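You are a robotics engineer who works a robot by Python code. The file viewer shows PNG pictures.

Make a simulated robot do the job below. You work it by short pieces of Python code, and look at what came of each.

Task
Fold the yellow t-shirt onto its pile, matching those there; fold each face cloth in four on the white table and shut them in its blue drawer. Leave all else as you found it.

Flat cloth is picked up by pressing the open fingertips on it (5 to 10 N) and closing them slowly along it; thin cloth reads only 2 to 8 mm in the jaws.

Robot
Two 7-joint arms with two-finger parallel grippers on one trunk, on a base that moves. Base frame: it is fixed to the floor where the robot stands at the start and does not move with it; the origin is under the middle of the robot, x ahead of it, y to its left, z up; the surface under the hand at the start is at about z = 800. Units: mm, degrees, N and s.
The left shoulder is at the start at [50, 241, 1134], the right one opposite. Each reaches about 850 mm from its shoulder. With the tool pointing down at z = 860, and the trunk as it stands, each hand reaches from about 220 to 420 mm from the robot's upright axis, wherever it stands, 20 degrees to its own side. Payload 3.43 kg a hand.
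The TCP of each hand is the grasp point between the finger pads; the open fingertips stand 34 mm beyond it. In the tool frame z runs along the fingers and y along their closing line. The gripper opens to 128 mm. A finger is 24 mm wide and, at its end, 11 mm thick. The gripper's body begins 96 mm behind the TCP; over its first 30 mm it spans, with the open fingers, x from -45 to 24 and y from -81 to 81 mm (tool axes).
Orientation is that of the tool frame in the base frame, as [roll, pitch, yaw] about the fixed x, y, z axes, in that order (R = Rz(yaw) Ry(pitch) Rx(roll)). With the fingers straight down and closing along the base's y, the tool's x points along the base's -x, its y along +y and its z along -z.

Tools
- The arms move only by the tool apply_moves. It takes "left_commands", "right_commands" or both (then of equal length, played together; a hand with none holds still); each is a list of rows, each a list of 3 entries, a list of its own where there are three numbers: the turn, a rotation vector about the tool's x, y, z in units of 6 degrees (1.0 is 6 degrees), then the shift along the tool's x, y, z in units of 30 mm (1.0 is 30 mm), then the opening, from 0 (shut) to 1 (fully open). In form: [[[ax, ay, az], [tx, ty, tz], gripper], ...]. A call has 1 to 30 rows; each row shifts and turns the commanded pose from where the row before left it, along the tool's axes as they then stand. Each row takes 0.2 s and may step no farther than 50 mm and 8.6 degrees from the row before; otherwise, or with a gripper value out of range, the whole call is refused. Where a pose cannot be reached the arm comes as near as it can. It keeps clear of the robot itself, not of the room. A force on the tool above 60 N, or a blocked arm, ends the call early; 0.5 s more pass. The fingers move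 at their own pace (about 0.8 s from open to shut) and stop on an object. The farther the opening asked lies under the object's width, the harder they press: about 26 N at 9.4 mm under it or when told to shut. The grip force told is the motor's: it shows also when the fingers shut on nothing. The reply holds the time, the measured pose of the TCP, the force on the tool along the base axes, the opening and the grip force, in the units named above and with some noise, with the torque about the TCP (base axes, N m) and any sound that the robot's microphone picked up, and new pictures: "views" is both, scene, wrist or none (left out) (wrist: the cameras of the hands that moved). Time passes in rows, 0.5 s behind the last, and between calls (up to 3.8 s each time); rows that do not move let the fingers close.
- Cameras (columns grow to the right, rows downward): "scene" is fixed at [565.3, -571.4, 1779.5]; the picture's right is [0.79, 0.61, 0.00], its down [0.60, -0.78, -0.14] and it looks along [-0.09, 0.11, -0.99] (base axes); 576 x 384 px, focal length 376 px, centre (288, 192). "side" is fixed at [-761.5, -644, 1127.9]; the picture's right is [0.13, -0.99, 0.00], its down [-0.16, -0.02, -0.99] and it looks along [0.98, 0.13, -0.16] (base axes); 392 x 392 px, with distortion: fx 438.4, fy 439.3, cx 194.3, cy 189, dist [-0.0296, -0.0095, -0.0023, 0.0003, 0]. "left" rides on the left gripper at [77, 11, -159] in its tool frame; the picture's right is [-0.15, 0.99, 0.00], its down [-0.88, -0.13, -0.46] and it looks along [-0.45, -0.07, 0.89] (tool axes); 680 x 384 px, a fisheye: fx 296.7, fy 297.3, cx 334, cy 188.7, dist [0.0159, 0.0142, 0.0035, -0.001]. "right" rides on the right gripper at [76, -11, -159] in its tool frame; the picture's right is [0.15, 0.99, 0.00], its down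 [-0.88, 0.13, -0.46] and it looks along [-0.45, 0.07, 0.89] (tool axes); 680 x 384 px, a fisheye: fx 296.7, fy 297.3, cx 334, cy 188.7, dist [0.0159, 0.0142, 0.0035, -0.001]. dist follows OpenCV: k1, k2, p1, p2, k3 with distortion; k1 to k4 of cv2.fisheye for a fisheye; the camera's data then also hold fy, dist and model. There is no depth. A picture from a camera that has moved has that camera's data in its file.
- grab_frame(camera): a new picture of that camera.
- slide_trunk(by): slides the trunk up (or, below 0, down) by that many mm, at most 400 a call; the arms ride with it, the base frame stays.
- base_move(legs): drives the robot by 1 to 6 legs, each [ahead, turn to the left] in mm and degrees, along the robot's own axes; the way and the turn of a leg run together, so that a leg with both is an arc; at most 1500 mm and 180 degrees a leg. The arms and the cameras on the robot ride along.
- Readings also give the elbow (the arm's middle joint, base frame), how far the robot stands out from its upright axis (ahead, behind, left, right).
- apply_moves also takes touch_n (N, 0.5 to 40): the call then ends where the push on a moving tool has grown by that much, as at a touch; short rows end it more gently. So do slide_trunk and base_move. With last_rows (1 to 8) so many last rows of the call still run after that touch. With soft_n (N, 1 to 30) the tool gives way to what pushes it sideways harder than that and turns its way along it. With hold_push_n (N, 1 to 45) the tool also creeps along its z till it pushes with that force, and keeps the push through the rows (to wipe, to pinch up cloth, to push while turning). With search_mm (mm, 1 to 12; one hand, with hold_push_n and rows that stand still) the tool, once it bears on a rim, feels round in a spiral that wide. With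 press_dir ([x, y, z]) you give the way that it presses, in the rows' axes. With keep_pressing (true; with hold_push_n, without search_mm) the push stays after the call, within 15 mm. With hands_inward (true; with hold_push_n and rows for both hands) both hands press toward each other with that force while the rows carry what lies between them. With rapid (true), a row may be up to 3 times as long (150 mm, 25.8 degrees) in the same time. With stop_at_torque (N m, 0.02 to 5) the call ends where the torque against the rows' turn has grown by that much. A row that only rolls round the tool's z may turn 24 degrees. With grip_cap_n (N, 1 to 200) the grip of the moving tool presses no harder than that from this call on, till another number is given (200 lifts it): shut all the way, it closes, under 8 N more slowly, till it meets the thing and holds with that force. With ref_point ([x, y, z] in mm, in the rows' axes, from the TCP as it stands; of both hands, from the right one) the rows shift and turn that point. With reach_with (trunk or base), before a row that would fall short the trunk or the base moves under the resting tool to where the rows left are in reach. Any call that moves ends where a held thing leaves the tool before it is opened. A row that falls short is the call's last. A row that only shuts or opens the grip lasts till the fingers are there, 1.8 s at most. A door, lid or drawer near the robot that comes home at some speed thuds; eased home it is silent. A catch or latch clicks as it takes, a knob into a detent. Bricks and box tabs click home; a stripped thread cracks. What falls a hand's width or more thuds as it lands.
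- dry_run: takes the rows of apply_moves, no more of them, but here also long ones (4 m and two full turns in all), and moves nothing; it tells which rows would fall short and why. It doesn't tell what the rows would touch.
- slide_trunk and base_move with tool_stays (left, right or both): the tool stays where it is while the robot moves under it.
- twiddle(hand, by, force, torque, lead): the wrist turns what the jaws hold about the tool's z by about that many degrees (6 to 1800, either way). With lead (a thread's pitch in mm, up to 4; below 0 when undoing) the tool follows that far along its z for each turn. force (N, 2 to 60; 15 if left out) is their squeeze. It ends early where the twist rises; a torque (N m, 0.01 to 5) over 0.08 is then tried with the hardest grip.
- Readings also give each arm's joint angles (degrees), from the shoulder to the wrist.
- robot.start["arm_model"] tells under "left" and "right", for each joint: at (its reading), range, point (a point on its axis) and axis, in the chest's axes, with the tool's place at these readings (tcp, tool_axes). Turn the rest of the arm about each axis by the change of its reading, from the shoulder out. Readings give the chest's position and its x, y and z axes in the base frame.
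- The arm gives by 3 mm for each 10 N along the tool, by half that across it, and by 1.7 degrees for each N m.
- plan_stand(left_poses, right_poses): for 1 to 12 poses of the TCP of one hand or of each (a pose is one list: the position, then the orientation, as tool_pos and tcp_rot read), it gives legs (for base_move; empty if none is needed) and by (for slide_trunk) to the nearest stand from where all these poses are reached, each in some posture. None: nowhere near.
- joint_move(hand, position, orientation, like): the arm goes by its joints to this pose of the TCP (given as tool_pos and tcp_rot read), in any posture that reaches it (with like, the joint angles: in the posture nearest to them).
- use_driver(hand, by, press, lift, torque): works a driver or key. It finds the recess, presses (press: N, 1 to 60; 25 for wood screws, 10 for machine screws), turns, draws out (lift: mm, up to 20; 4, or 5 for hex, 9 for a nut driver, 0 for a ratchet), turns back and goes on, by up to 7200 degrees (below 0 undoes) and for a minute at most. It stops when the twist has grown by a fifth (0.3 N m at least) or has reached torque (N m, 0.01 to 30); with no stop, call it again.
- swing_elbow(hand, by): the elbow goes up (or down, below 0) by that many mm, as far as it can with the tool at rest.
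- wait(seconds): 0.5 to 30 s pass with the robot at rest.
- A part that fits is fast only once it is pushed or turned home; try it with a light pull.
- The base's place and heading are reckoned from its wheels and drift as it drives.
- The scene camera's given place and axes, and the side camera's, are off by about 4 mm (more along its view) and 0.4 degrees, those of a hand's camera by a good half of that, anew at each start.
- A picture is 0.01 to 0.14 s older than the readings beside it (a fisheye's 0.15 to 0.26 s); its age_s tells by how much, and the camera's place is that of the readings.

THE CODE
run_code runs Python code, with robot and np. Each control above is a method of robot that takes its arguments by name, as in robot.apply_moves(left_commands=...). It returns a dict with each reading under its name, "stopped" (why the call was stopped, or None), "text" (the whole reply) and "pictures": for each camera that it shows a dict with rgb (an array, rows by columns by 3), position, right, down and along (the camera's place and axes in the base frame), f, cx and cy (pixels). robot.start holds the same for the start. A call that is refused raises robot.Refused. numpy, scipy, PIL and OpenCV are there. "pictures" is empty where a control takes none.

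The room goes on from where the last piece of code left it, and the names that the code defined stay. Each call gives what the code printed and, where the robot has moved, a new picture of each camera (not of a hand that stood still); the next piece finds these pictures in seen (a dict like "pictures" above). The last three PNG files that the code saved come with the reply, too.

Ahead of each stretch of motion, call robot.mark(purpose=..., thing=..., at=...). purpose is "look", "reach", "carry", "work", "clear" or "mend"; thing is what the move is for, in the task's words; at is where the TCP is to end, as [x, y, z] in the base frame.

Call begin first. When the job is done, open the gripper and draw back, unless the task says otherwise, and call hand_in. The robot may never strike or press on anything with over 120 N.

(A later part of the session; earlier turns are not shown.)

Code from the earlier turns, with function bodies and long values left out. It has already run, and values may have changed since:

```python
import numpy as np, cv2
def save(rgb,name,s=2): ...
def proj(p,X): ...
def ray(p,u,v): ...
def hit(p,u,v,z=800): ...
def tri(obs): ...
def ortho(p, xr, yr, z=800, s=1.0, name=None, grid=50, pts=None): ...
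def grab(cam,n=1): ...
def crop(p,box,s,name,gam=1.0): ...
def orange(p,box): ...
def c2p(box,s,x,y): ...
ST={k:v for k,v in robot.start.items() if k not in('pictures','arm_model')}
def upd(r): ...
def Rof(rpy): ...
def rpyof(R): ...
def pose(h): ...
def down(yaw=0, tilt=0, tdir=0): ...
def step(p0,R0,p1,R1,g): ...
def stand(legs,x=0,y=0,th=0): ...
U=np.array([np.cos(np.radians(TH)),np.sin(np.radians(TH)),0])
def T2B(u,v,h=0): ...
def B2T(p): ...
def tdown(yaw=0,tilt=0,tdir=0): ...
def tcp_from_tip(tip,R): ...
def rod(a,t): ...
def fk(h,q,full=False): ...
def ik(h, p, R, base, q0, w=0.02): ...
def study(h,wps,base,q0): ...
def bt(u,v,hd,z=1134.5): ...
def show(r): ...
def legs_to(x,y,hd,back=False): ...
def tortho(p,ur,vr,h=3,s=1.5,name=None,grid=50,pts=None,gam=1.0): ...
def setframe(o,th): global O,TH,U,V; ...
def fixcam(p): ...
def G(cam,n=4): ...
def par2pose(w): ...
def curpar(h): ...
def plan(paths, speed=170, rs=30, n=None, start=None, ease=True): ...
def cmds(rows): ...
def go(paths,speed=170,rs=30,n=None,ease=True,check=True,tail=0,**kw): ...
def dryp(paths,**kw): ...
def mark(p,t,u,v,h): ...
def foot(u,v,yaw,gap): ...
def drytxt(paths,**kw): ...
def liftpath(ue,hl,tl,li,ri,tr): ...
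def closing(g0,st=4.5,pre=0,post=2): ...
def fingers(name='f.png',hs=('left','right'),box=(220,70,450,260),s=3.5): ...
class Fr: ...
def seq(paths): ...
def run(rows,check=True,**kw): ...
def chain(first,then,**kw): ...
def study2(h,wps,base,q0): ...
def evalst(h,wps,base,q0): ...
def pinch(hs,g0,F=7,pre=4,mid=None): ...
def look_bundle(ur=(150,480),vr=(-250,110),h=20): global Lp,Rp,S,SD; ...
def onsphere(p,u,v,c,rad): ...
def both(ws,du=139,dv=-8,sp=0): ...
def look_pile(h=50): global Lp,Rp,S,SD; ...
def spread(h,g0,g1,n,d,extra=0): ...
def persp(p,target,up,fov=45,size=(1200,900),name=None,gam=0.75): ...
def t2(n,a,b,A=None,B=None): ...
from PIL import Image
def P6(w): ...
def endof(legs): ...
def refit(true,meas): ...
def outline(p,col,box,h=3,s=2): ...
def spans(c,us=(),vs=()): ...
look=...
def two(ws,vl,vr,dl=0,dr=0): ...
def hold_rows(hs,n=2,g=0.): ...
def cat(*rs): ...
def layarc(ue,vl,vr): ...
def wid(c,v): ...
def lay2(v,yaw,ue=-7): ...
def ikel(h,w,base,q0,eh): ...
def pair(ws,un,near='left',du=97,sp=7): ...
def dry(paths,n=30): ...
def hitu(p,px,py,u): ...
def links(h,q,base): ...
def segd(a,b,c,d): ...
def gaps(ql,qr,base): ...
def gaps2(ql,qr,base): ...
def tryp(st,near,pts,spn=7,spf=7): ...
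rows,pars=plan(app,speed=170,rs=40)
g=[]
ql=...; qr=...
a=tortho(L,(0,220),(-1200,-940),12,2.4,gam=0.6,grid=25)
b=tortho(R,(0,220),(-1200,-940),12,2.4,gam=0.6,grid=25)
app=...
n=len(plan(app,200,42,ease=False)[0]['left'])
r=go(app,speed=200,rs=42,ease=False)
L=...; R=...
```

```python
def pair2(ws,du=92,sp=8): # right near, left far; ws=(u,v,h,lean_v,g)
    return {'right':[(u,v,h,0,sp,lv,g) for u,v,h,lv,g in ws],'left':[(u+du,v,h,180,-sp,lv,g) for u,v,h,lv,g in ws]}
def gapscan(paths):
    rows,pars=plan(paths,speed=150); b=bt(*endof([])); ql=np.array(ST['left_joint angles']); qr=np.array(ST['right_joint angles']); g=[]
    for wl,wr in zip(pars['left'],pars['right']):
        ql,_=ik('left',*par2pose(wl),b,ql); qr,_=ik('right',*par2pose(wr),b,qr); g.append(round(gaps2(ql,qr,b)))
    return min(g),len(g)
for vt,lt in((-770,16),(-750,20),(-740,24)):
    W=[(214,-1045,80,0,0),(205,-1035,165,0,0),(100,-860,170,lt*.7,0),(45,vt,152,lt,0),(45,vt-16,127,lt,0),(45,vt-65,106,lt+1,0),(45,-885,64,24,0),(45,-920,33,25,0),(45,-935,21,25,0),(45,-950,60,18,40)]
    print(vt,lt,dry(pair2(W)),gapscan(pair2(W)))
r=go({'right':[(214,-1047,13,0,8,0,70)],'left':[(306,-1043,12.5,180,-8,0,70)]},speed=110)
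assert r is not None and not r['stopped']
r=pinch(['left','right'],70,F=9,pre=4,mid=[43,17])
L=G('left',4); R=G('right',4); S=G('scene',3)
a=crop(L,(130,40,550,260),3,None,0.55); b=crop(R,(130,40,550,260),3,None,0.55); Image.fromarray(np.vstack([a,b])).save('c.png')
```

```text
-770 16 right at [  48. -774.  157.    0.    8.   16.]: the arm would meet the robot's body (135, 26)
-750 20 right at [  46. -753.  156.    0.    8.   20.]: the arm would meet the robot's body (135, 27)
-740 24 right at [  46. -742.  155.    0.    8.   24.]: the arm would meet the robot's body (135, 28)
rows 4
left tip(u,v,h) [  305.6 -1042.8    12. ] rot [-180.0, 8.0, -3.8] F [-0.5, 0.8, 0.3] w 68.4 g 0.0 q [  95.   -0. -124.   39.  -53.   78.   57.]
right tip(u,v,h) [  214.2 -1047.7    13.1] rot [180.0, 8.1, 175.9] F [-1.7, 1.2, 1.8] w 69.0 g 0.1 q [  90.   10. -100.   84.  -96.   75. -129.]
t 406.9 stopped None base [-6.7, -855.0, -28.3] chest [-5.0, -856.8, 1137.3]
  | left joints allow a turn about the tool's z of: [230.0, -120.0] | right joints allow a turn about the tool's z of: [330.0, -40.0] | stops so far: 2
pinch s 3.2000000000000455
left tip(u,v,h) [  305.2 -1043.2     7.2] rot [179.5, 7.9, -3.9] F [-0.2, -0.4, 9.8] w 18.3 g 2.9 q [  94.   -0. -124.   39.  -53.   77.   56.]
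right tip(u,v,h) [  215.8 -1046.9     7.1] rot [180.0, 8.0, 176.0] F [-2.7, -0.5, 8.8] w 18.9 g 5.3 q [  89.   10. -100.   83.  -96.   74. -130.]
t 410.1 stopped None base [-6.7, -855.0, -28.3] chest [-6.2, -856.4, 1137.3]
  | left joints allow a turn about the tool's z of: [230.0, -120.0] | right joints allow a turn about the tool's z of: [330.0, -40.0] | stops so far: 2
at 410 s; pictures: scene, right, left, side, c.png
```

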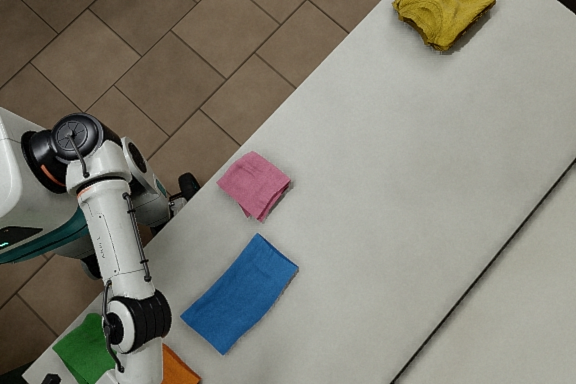

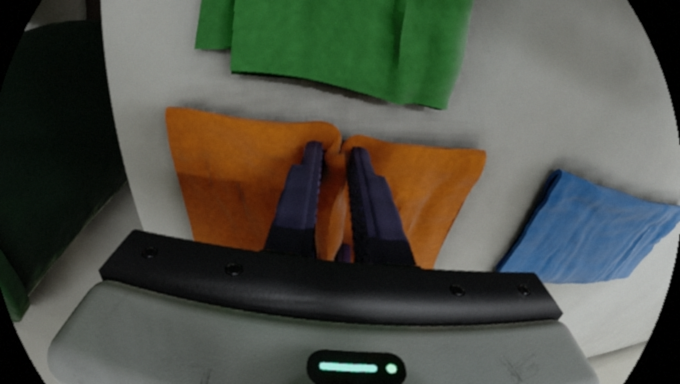

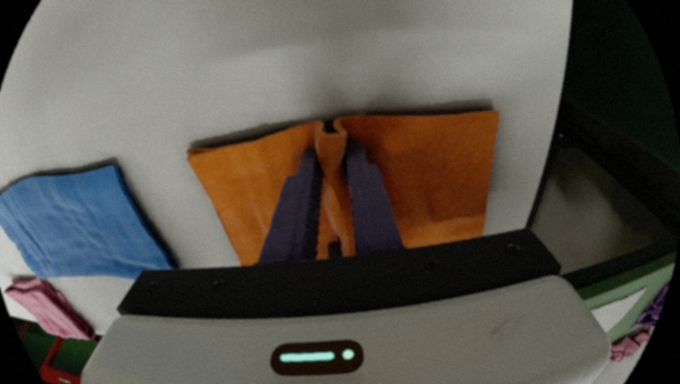

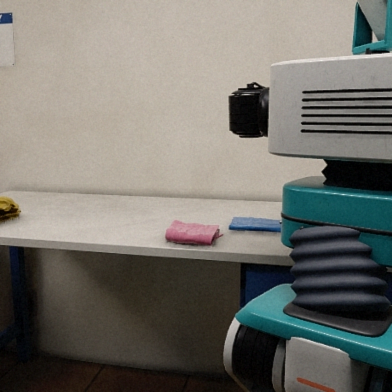

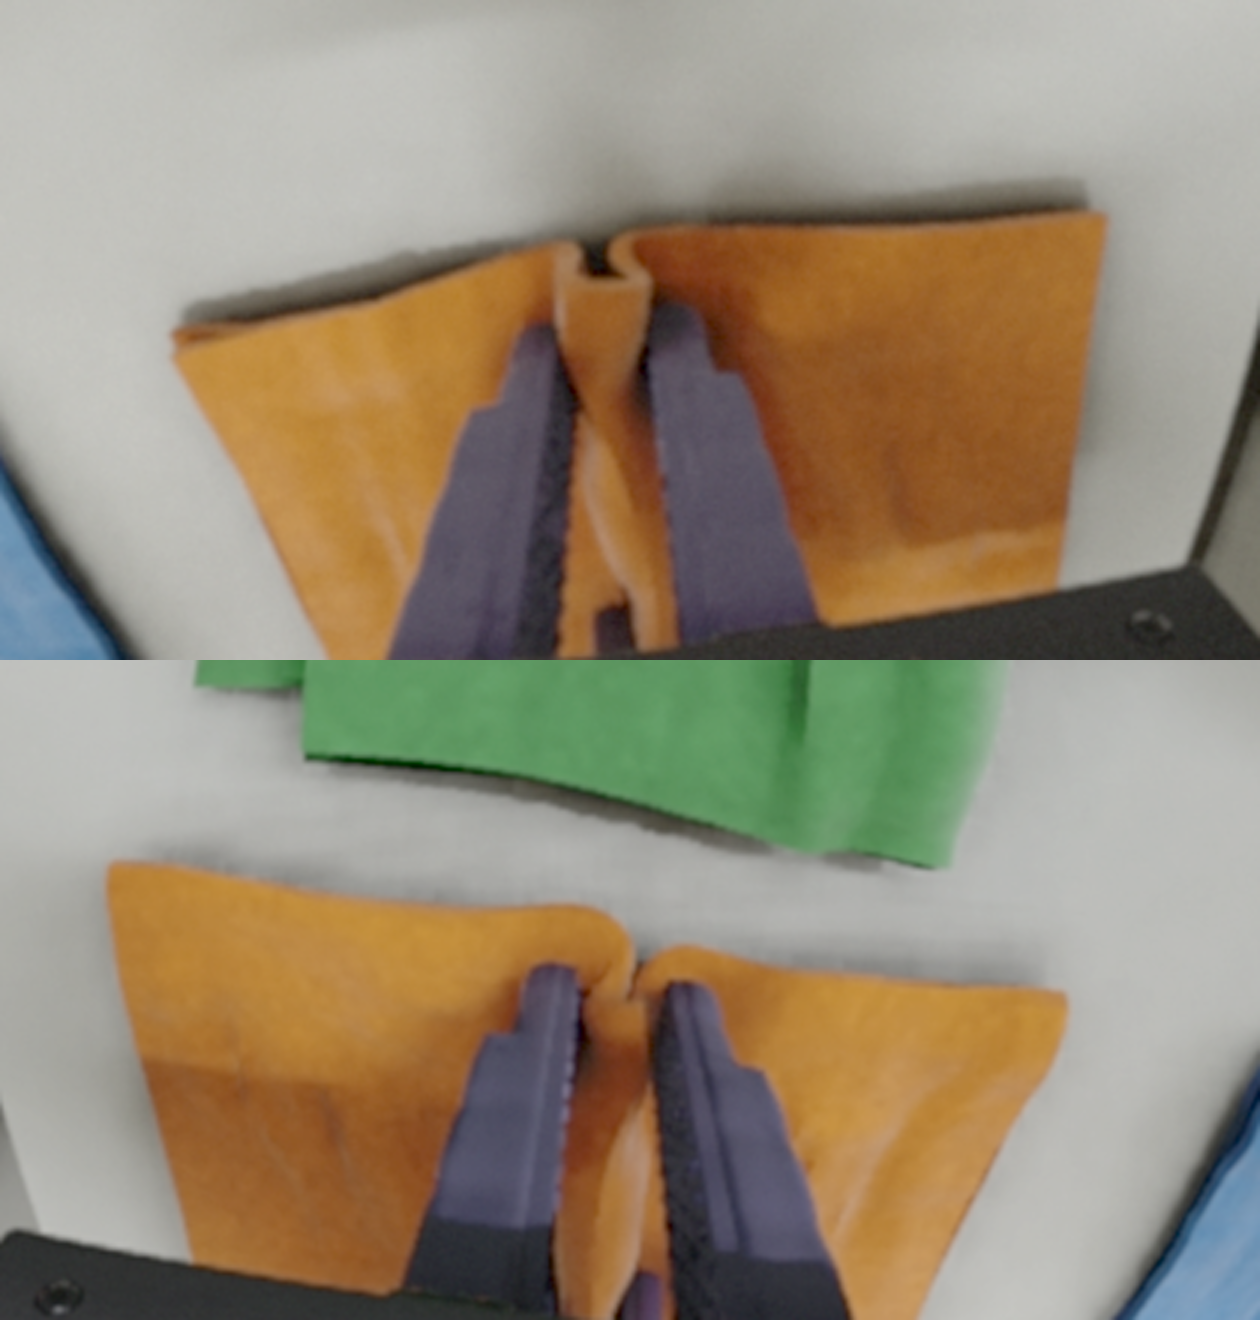

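```python
x,y,_=endof([])
OL=[(45,-752,152,10),(45,-830,105,14),(45,-935,21,14),(45,-935,21,20),(45,-950,55,12)]
BL=[(215,-709,10,0),(205,-712,160,3),(45,-610,152,22),(45,-600,152,26),(45,-765,21,25)]
for hd in (-3,-1,1,3):
    tryp((x,y,hd),'right',OL,8,8); tryp((x,y,hd),'right',BL,11,5); print()
```

```text
(np.float64(-246.5), np.float64(-858.4), -3) right gap141 e0 j2  27/ -3 | gap141 e0 j2   9/ 16 | gap141 e0 j2 -11/ 40 | gap141 e0 j2 -17/ 47 | gap141 e0 j2 -11/ 42
(np.float64(-246.5), np.float64(-858.4), -3) right gap114 e0 j2  26/-19 | gap112 e0 j2  24/-15 | gap140 e0 j2  40/-19 | gap140 e0 j2  37/-17 | gap140 e0 j2   6/ 11

(np.float64(-246.5), np.float64(-858.4), -1) right gap141 e0 j2  24/ -1 | gap141 e0 j2   7/ 18 | gap141 e0 j2 -14/ 42 | gap141 e0 j2 -20/ 50 | gap141 e0 j2 -14/ 44
(np.float64(-246.5), np.float64(-858.4), -1) right gap110 e0 j2  22/-16 | gap109 e0 j2  21/-13 | gap140 e0 j2  38/-17 | gap140 e0 j2  34/-16 | gap140 e0 j2   4/ 13

(np.float64(-246.5), np.float64(-858.4), 1) right gap141 e0 j2  21/  1 | gap141 e0 j2   4/ 19 | gap141 e0 j2 -16/ 45 | gap137 e4 j2 -23/ 51 | gap137 e4 j2 -17/ 45
(np.float64(-246.5), np.float64(-858.4), 1) right gap106 e0 j2  19/-14 | gap105 e0 j2  17/-10 | gap140 e0 j2  35/-15 | gap140 e0 j2  32/-14 | gap140 e0 j2   2/ 14

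(np.float64(-246.5), np.float64(-858.4), 3) right gap141 e0 j2  19/  3 | gap141 e0 j2   1/ 21 | gap137 e4 j2 -19/ 46 | gap129 e11 j2 -23/ 51 | gap131 e11 j2 -19/ 44
(np.float64(-246.5), np.float64(-858.4), 3) right gap102 e0 j2  15/-11 | gap100 e0 j2  13/ -7 | gap140 e0 j2  32/-14 | gap140 e0 j2  29/-12 | gap140 e0 j2  -1/ 16
at 410 s; pictures: none, as the robot has not moved
```

```python
def pp(ws,du=90,sp=8,spf=None):
    # ws=(centre u,centre v,h,psi,lean along the closing line,g); right near, left far
    o={'right':[],'left':[]}
    for u,v,h,psi,lv,g in ws:
        c,s=np.cos(np.radians(psi)),np.sin(np.radians(psi))
        for hand,k,y0,a in(('right',-1,0,sp),('left',1,180,-(spf if spf is not None else sp))):
            o[hand].append((u+k*du/2*c,v+k*du/2*s,h,psi+y0,a*c-lv*s,a*s+lv*c,g))
    return o
def rotabout(u,v,a):
    x,y,_=endof([]); c,s=np.cos(np.radians(a)),np.sin(np.radians(a)); return x+c*(u-x)-s*(v-y),y+s*(u-x)+c*(v-y)
T=22.5; pu,pv=rotabout(91,-765,-T); print(pu,pv)
mark('work','orange face cloth',45,-765,165)
arc=pp([(260.5,-1045,80,0,0,0),(254,-1036,168,0,0,0),(185,-965,178,-11,3,0),(pu,pv,168,-T,8,0)])
print(gapscan(arc))
rows,_=plan(arc,speed=140)
r=run(cat(hold_rows(['left','right'],3),rows))
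assert r is not None and not r['stopped']
r=upd(robot.base_move(legs=[[0,T]])); show(r); print(endof([]),np.round(curpar('right')),np.round(curpar('left')))
L=G('left',4); R=G('right',4); S=G('scene',3); D=G('side',3)
a=crop(L,(240,40,440,250),4,None,0.55); b=crop(R,(240,40,440,250),4,None,0.55); Image.fromarray(np.hstack([a,b])).save('a.png')
crop(S,(60,170,330,384),4,'s.png',0.8)
```

```text
101.05197480545866 -901.2653100866636
(132, 16)
rows 19
left tip(u,v,h) [ 142.8 -919.4  165.1] rot [-171.9, 8.4, -25.7] F [0.7, 0.9, -0.3] w 9.6 g 22.0 q [ 127.   20. -117.  102.  -52.   84.   69.]
right tip(u,v,h) [  59.5 -884.2  163.8] rot [172.0, 7.7, 152.7] F [-1.2, -0.6, -0.2] w 9.3 g 21.7 q [109.   0. -86. 111. -81.  82. -69.]
t 415.4 stopped None base [-6.7, -855.0, -28.3] chest [-4.9, -856.7, 1136.5]
  | left joints allow a turn about the tool's z of: [250.0, -120.0] | right joints allow a turn about the tool's z of: [260.0, -100.0] | stops so far: 2
left tip(u,v,h) [ 135.3 -764.5  164.8] rot [-171.5, 8.2, -2.9] F [-0.8, 0.7, -0.5] w 9.9 g 22.1 q [ 127.   20. -117.  101.  -52.   84.   69.]
right tip(u,v,h) [  44.9 -764.   163.8] rot [171.5, 7.8, 175.7] F [-2.2, -1.2, -0.5] w 9.3 g 21.8 q [108.   0. -86. 112. -82.  82. -69.]
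t 417.3 stopped None base [-4.1, -856.2, -5.4] chest [-4.9, -857.2, 1136.5]
  | stops so far: 2
[-243.8 -859.4   -1.3] [  45. -764.  164.    0.    8.    8.] [ 135. -765.  165. -179.   -8.    8.]
at 424 s; pictures: scene, right, left, side, a.png, s.png
```

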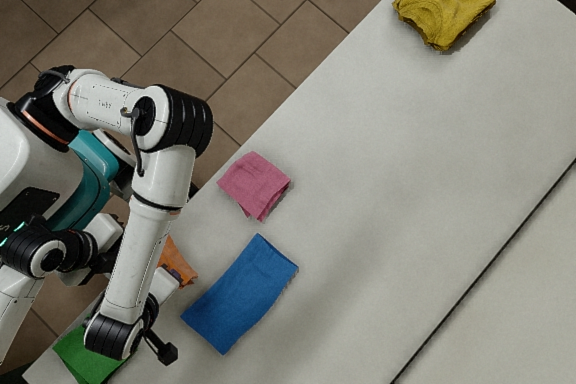

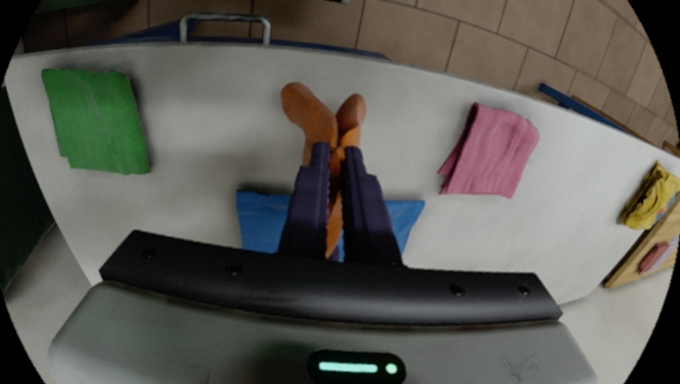

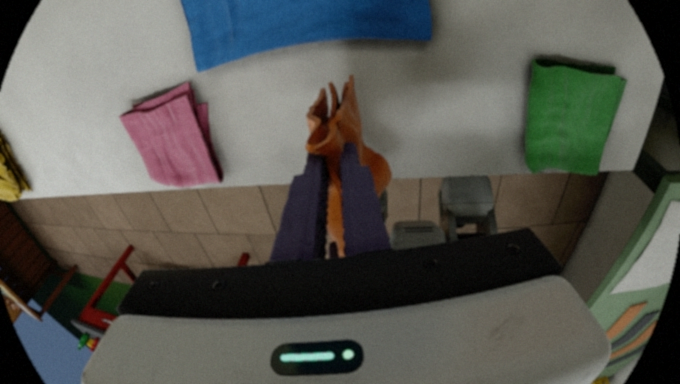

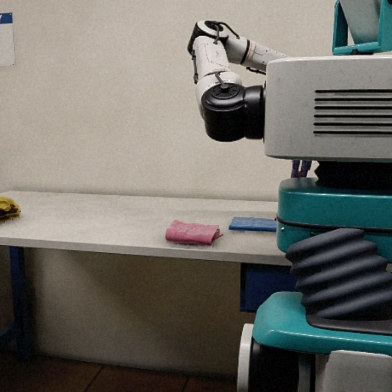

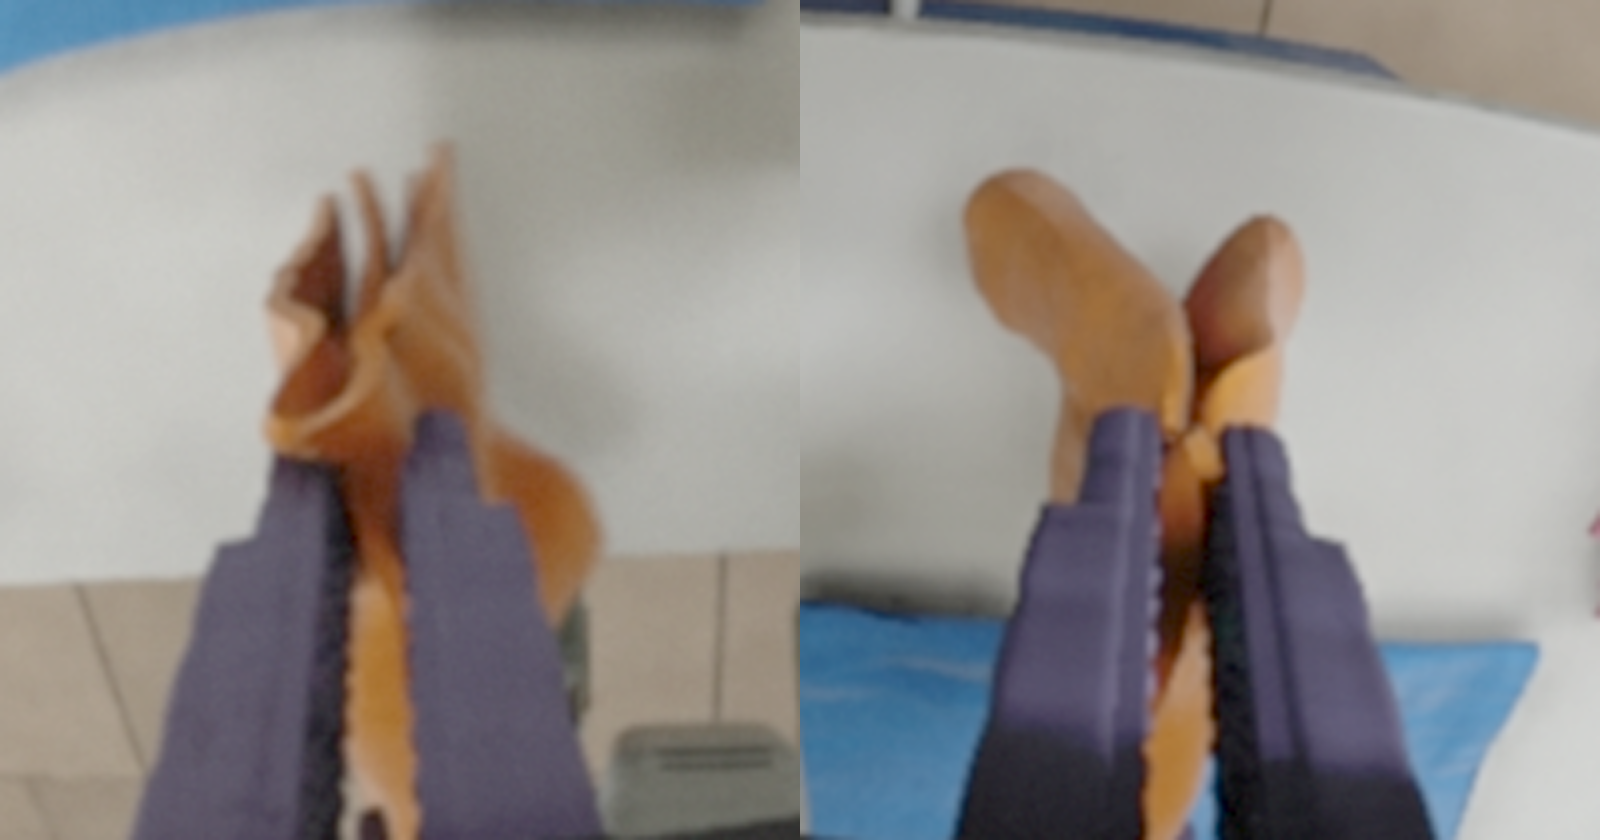

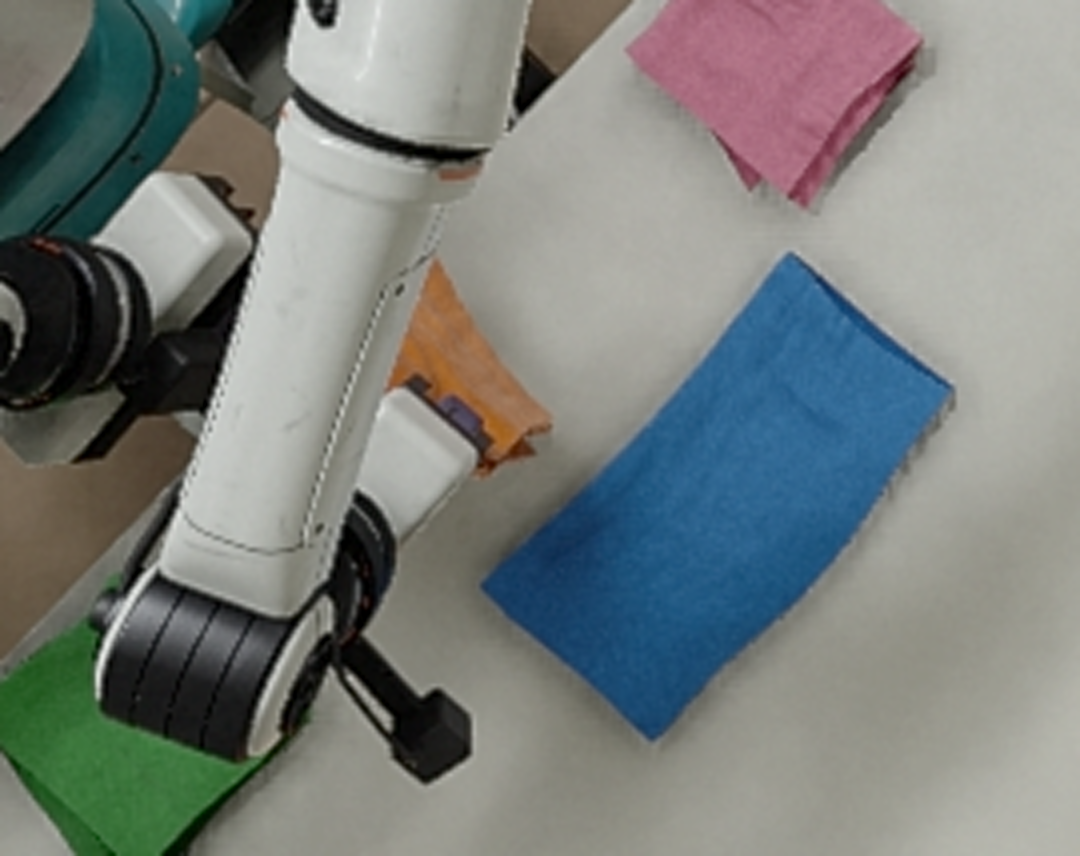

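```python
X,e=tri([(R,287,88),(L,388,172)]); print(np.round(B2T(X)),e)
mark('work','orange face cloth',45,-935,19)
arc=pp([(90,-700,160,0,22,0),(90,-688,134,0,24,0),(90,-730,118,0,23,0),(90,-800,104,0,20,0),(90,-868,72,0,17,0),(90,-916,36,0,15,0),(90,-935,19,0,15,0)])
print(dry(arc),gapscan(arc))
r=go(arc,speed=120,rs=30)
if r is not None:
    L=G('left',6); R=G('right',6); S=G('scene',3)
    look(box=((-40,220),(-1040,-720)),h=12,s=2,cams=(S,L,R))
    a=persp(L,T2B(110,-870,10),-U,fov=60,size=(1000,600),gam=0.5); b=persp(R,T2B(80,-870,10),U,fov=60,size=(1000,600),gam=0.5); Image.fromarray(np.vstack([a['rgb'],b['rgb']])).save('c.png')
```

```text
[  36. -800.   30.] [array([-0.2, -0. ]), array([-0.2, -0. ])]
ok (134, 16)
rows 18
left tip(u,v,h) [ 134.1 -935.4   19.1] rot [-164.9, 8.0, -2.8] F [-1.8, -0.8, 0.9] w 9.6 g 22.1 q [ 101.  -17. -117.   67.  -62.   84.   77.]
right tip(u,v,h) [  44.7 -934.8   19.4] rot [164.8, 7.8, 174.6] F [-0.7, -1.2, 0.8] w 9.0 g 20.4 q [  93.   41. -109.  142. -113.   65.  -75.]
t 430.3 stopped None base [-4.1, -856.1, -5.3] chest [-5.0, -856.8, 1136.4]
  | left joints allow a turn about the tool's z of: [250.0, -10.0] | right joints allow a turn about the tool's z of: [270.0, -130.0] | stops so far: 2
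at 430 s; pictures: scene, right, left, side, o.png, c.png
```

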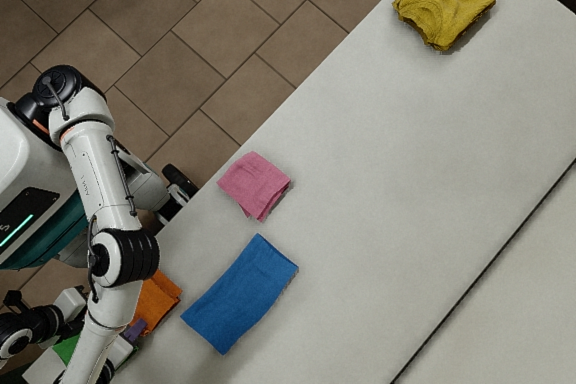

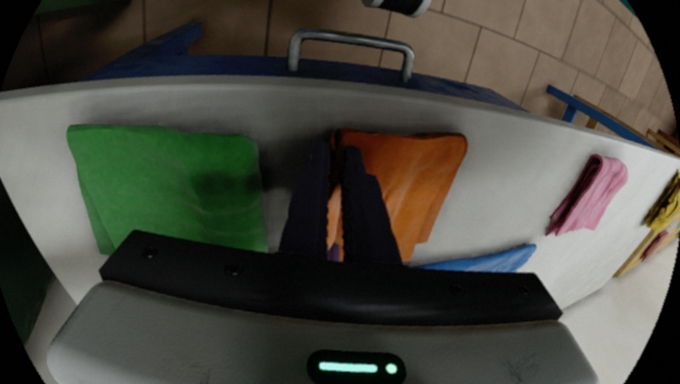

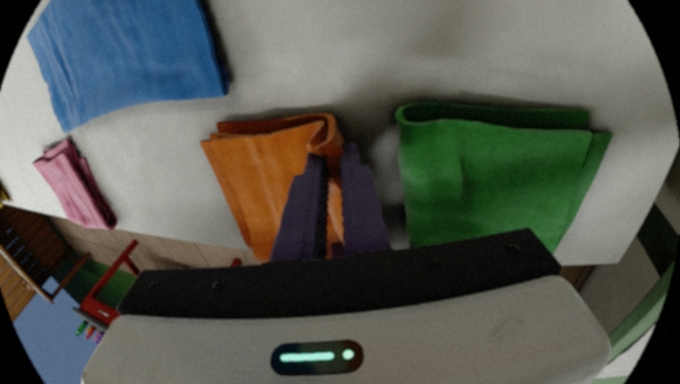

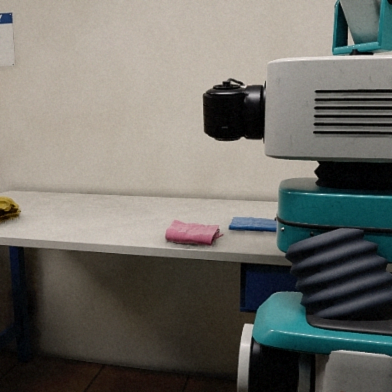

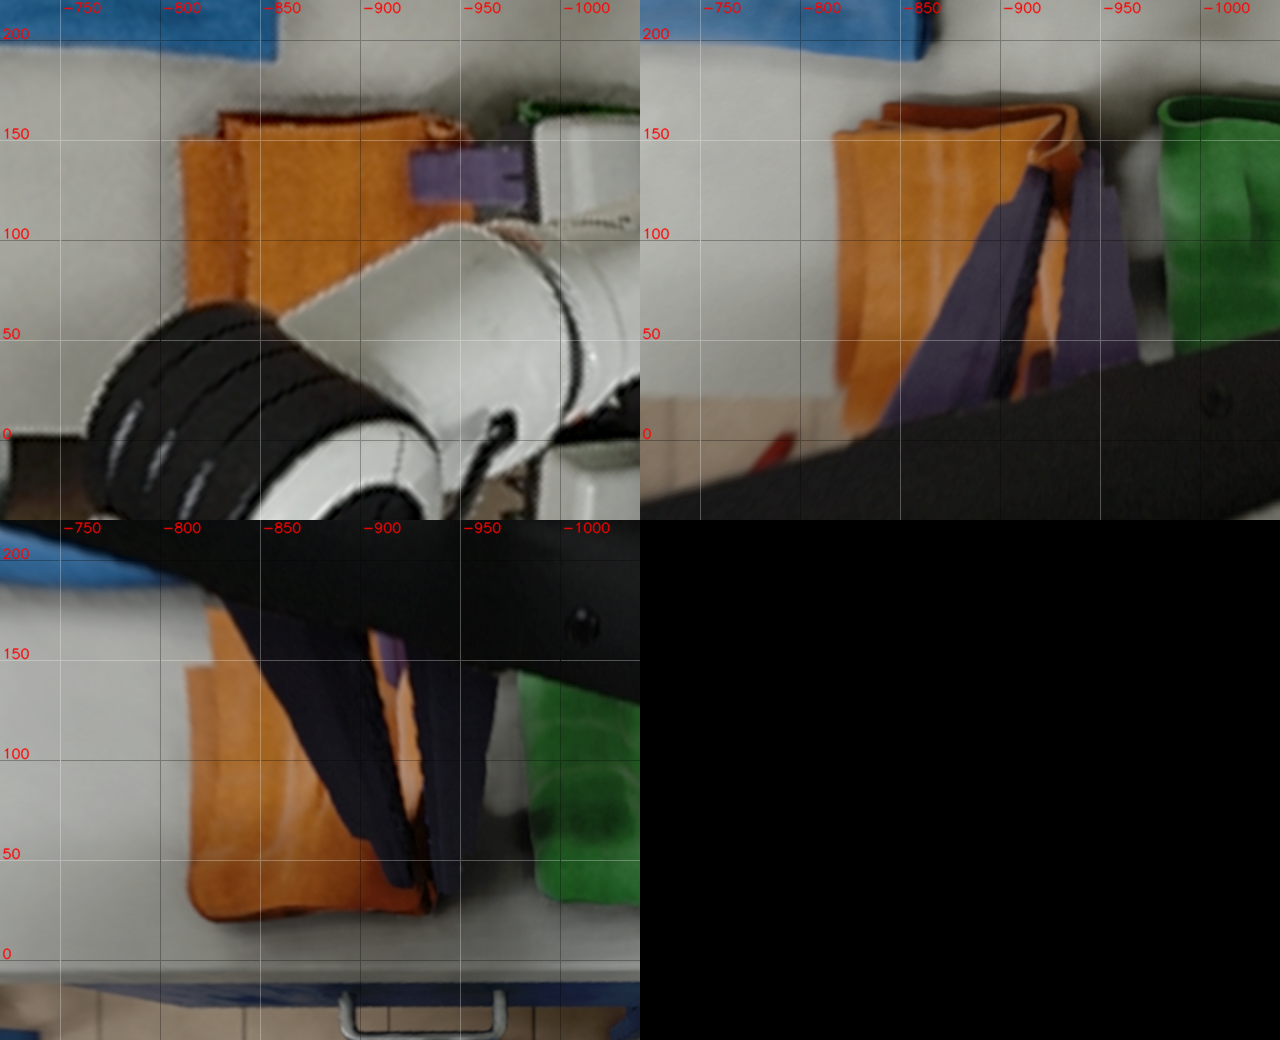

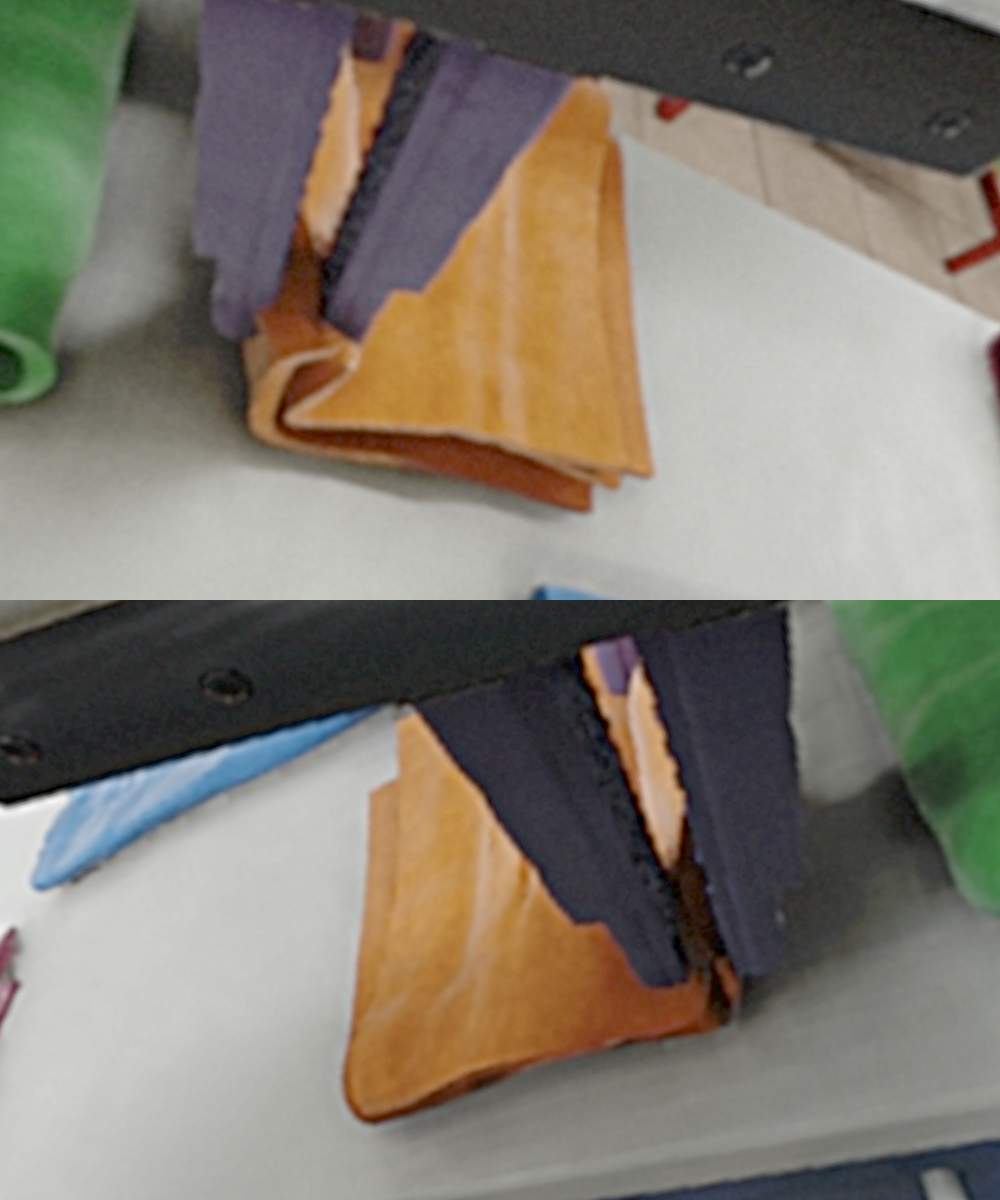

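```python
mark('clear','orange face cloth',45,-940,60)
first=pp([(90,-935,20,0,15,36),(90,-935,21,0,15,36),(90,-937,26,0,14,36)])
t1=pp([(92,-942,62,0,10,44)]); t2_=pp([(170,-840,84,0,3,58)],sp=10,spf=6); t3=pp([(259.5,-717,52,0,0,66)],du=91,sp=11,spf=5)
then={h:t1[h]+t2_[h]+t3[h] for h in t1}
print(gapscan(then))
r=run(chain(first,then,speed=160,rs=30))
L=G('left',6); R=G('right',6); S=G('scene',3)
look(box=((-20,400),(-1040,-540)),h=7,s=1.35)
b=persp(R,T2B(110,-880,10),-U,fov=55,size=(1000,800),gam=0.5,name='c.png')
```

```text
(111, 14)
rows 16
left tip(u,v,h) [ 305.8 -717.5   51.1] rot [-180.0, 5.0, -4.5] F [-1.6, 1.0, 1.5] w 66.6 g 0.1 q [ 102.   21. -115.   68.  -68.   79.   42.]
right tip(u,v,h) [ 212.7 -716.4   51.1] rot [-179.8, 11.2, 176.4] F [-3.7, -1.3, 0.6] w 66.6 g 0.2 q [  96.  -16. -102.   68.  -91.   79.  -98.]
t 434.1 stopped None base [-4.1, -856.1, -5.3] chest [-4.9, -856.8, 1136.0]
  | left joints allow a turn about the tool's z of: [210.0, -140.0] | right joints allow a turn about the tool's z of: [270.0, -70.0] | stops so far: 2
at 434 s; pictures: scene, right, left, side, o.png, c.png
```

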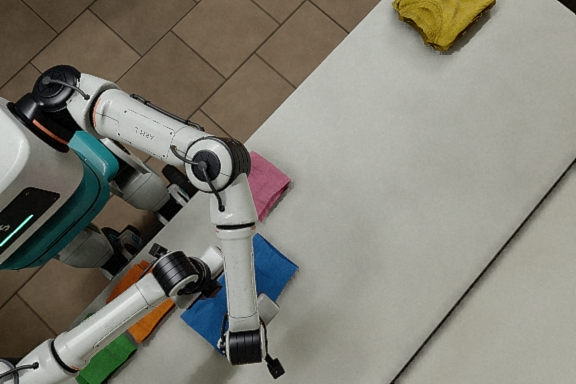

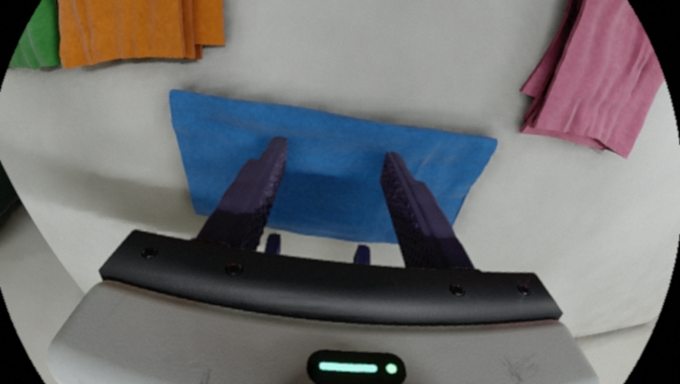

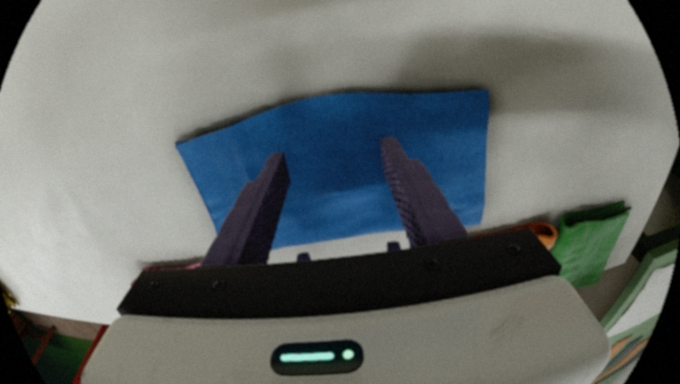

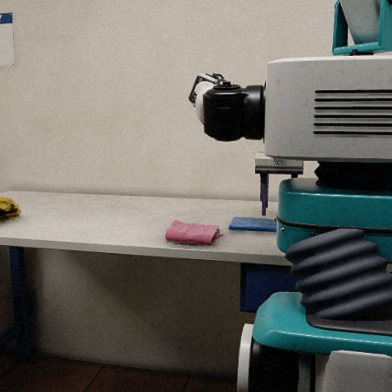

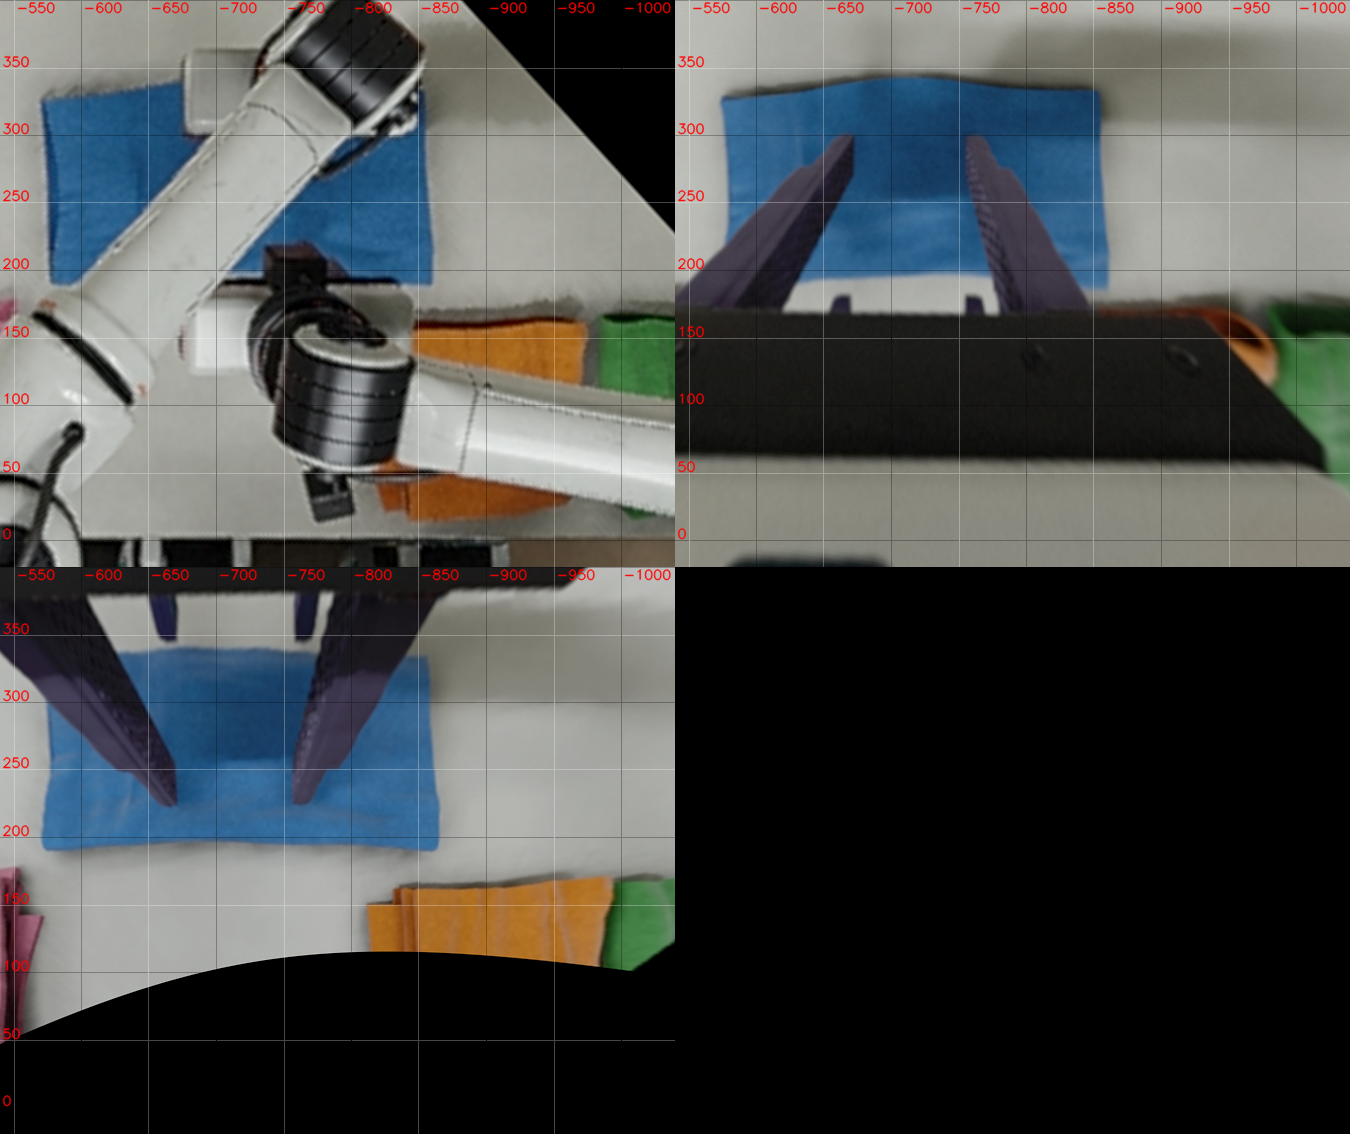

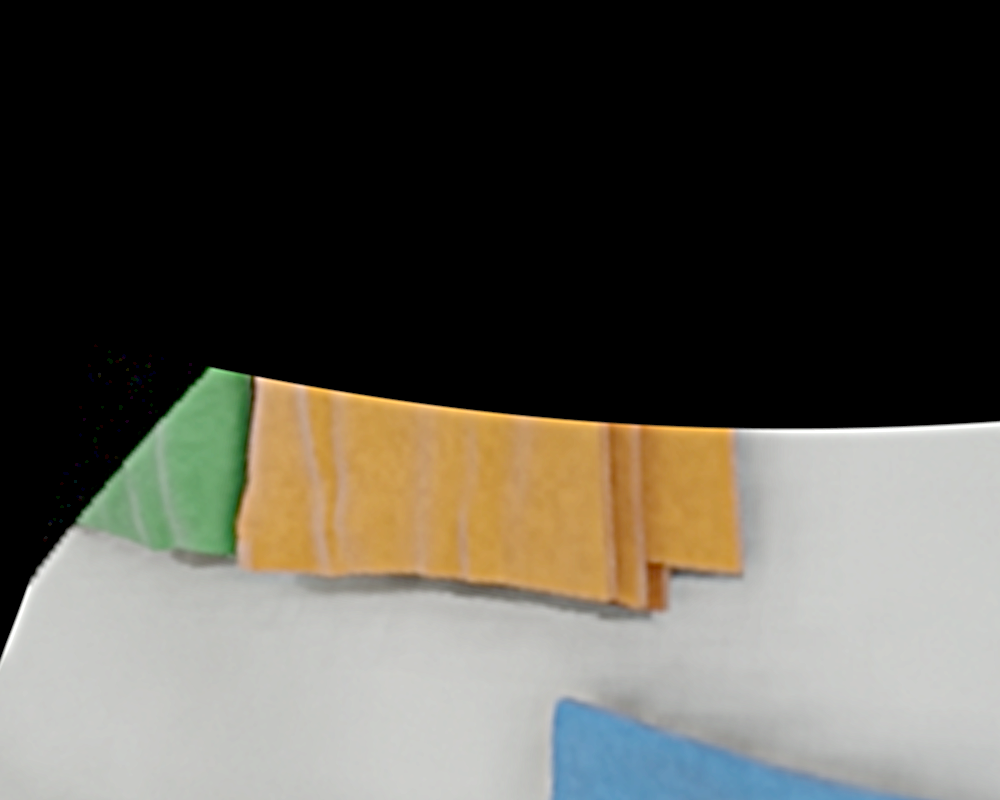

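```python
arcB=pp([(259,-716,80,0,1,0),(257,-708,165,0,5,0),(254,-628,160,0,22,0),(254,-612,134,0,24,0),(254,-654,118,0,23,0),(254,-724,104,0,19,0),(254,-790,72,0,15,0),(254,-838,36,0,13,0),(254,-857,19,0,13,0)],du=90,sp=11,spf=5)
print(dry(arcB),gapscan(arcB))
mark('reach','blue face cloth',214,-718,7)
r=go({'right':[(214,-718,13.5,0,11,0,66)],'left':[(305,-715.5,12.5,180,-5,0,66)]},speed=110)
assert r is not None and not r['stopped']
r=pinch(['left','right'],66,F=9,pre=4,mid=[41,17])
L=G('left',4); R=G('right',4); S=G('scene',3)
a=crop(L,(130,40,550,260),3,None,0.55); b=crop(R,(130,40,550,260),3,None,0.55); Image.fromarray(np.vstack([a,b])).save('c.png')
```

```text
ok (101, 20)
rows 4
left tip(u,v,h) [ 305.5 -716.    13. ] rot [180.0, 4.9, -4.0] F [-0.4, 0.4, 0.9] w 63.6 g 0.0 q [  98.   21. -116.   68.  -70.   76.   43.]
right tip(u,v,h) [ 213.9 -718.    14. ] rot [179.9, 11.2, 175.8] F [-2.2, -2.6, 1.6] w 65.4 g 0.0 q [  92.  -16. -105.   67.  -93.   75.  -96.]
t 435.9 stopped None base [-4.1, -856.1, -5.3] chest [-5.0, -856.8, 1136.0]
  | left joints allow a turn about the tool's z of: [210.0, -140.0] | right joints allow a turn about the tool's z of: [270.0, -70.0] | stops so far: 2
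pinch s 3.2000000000000455
left tip(u,v,h) [ 304.8 -716.4    6.5] rot [179.9, 4.4, -3.8] F [0.1, 1.4, 8.6] w 17.4 g 2.5 q [  97.   21. -116.   68.  -71.   75.   43.]
right tip(u,v,h) [ 215.  -717.6    8.3] rot [179.4, 11.0, 175.6] F [-1.8, -1.6, 7.1] w 18.9 g 4.5 q [  92.  -16. -105.   66.  -93.   74.  -97.]
t 439.1 stopped None base [-4.1, -856.1, -5.3] chest [-6.1, -857.0, 1136.0]
  | left joints allow a turn about the tool's z of: [210.0, -140.0] | right joints allow a turn about the tool's z of: [270.0, -70.0] | stops so far: 2
at 439 s; pictures: scene, right, left, side, c.png
```

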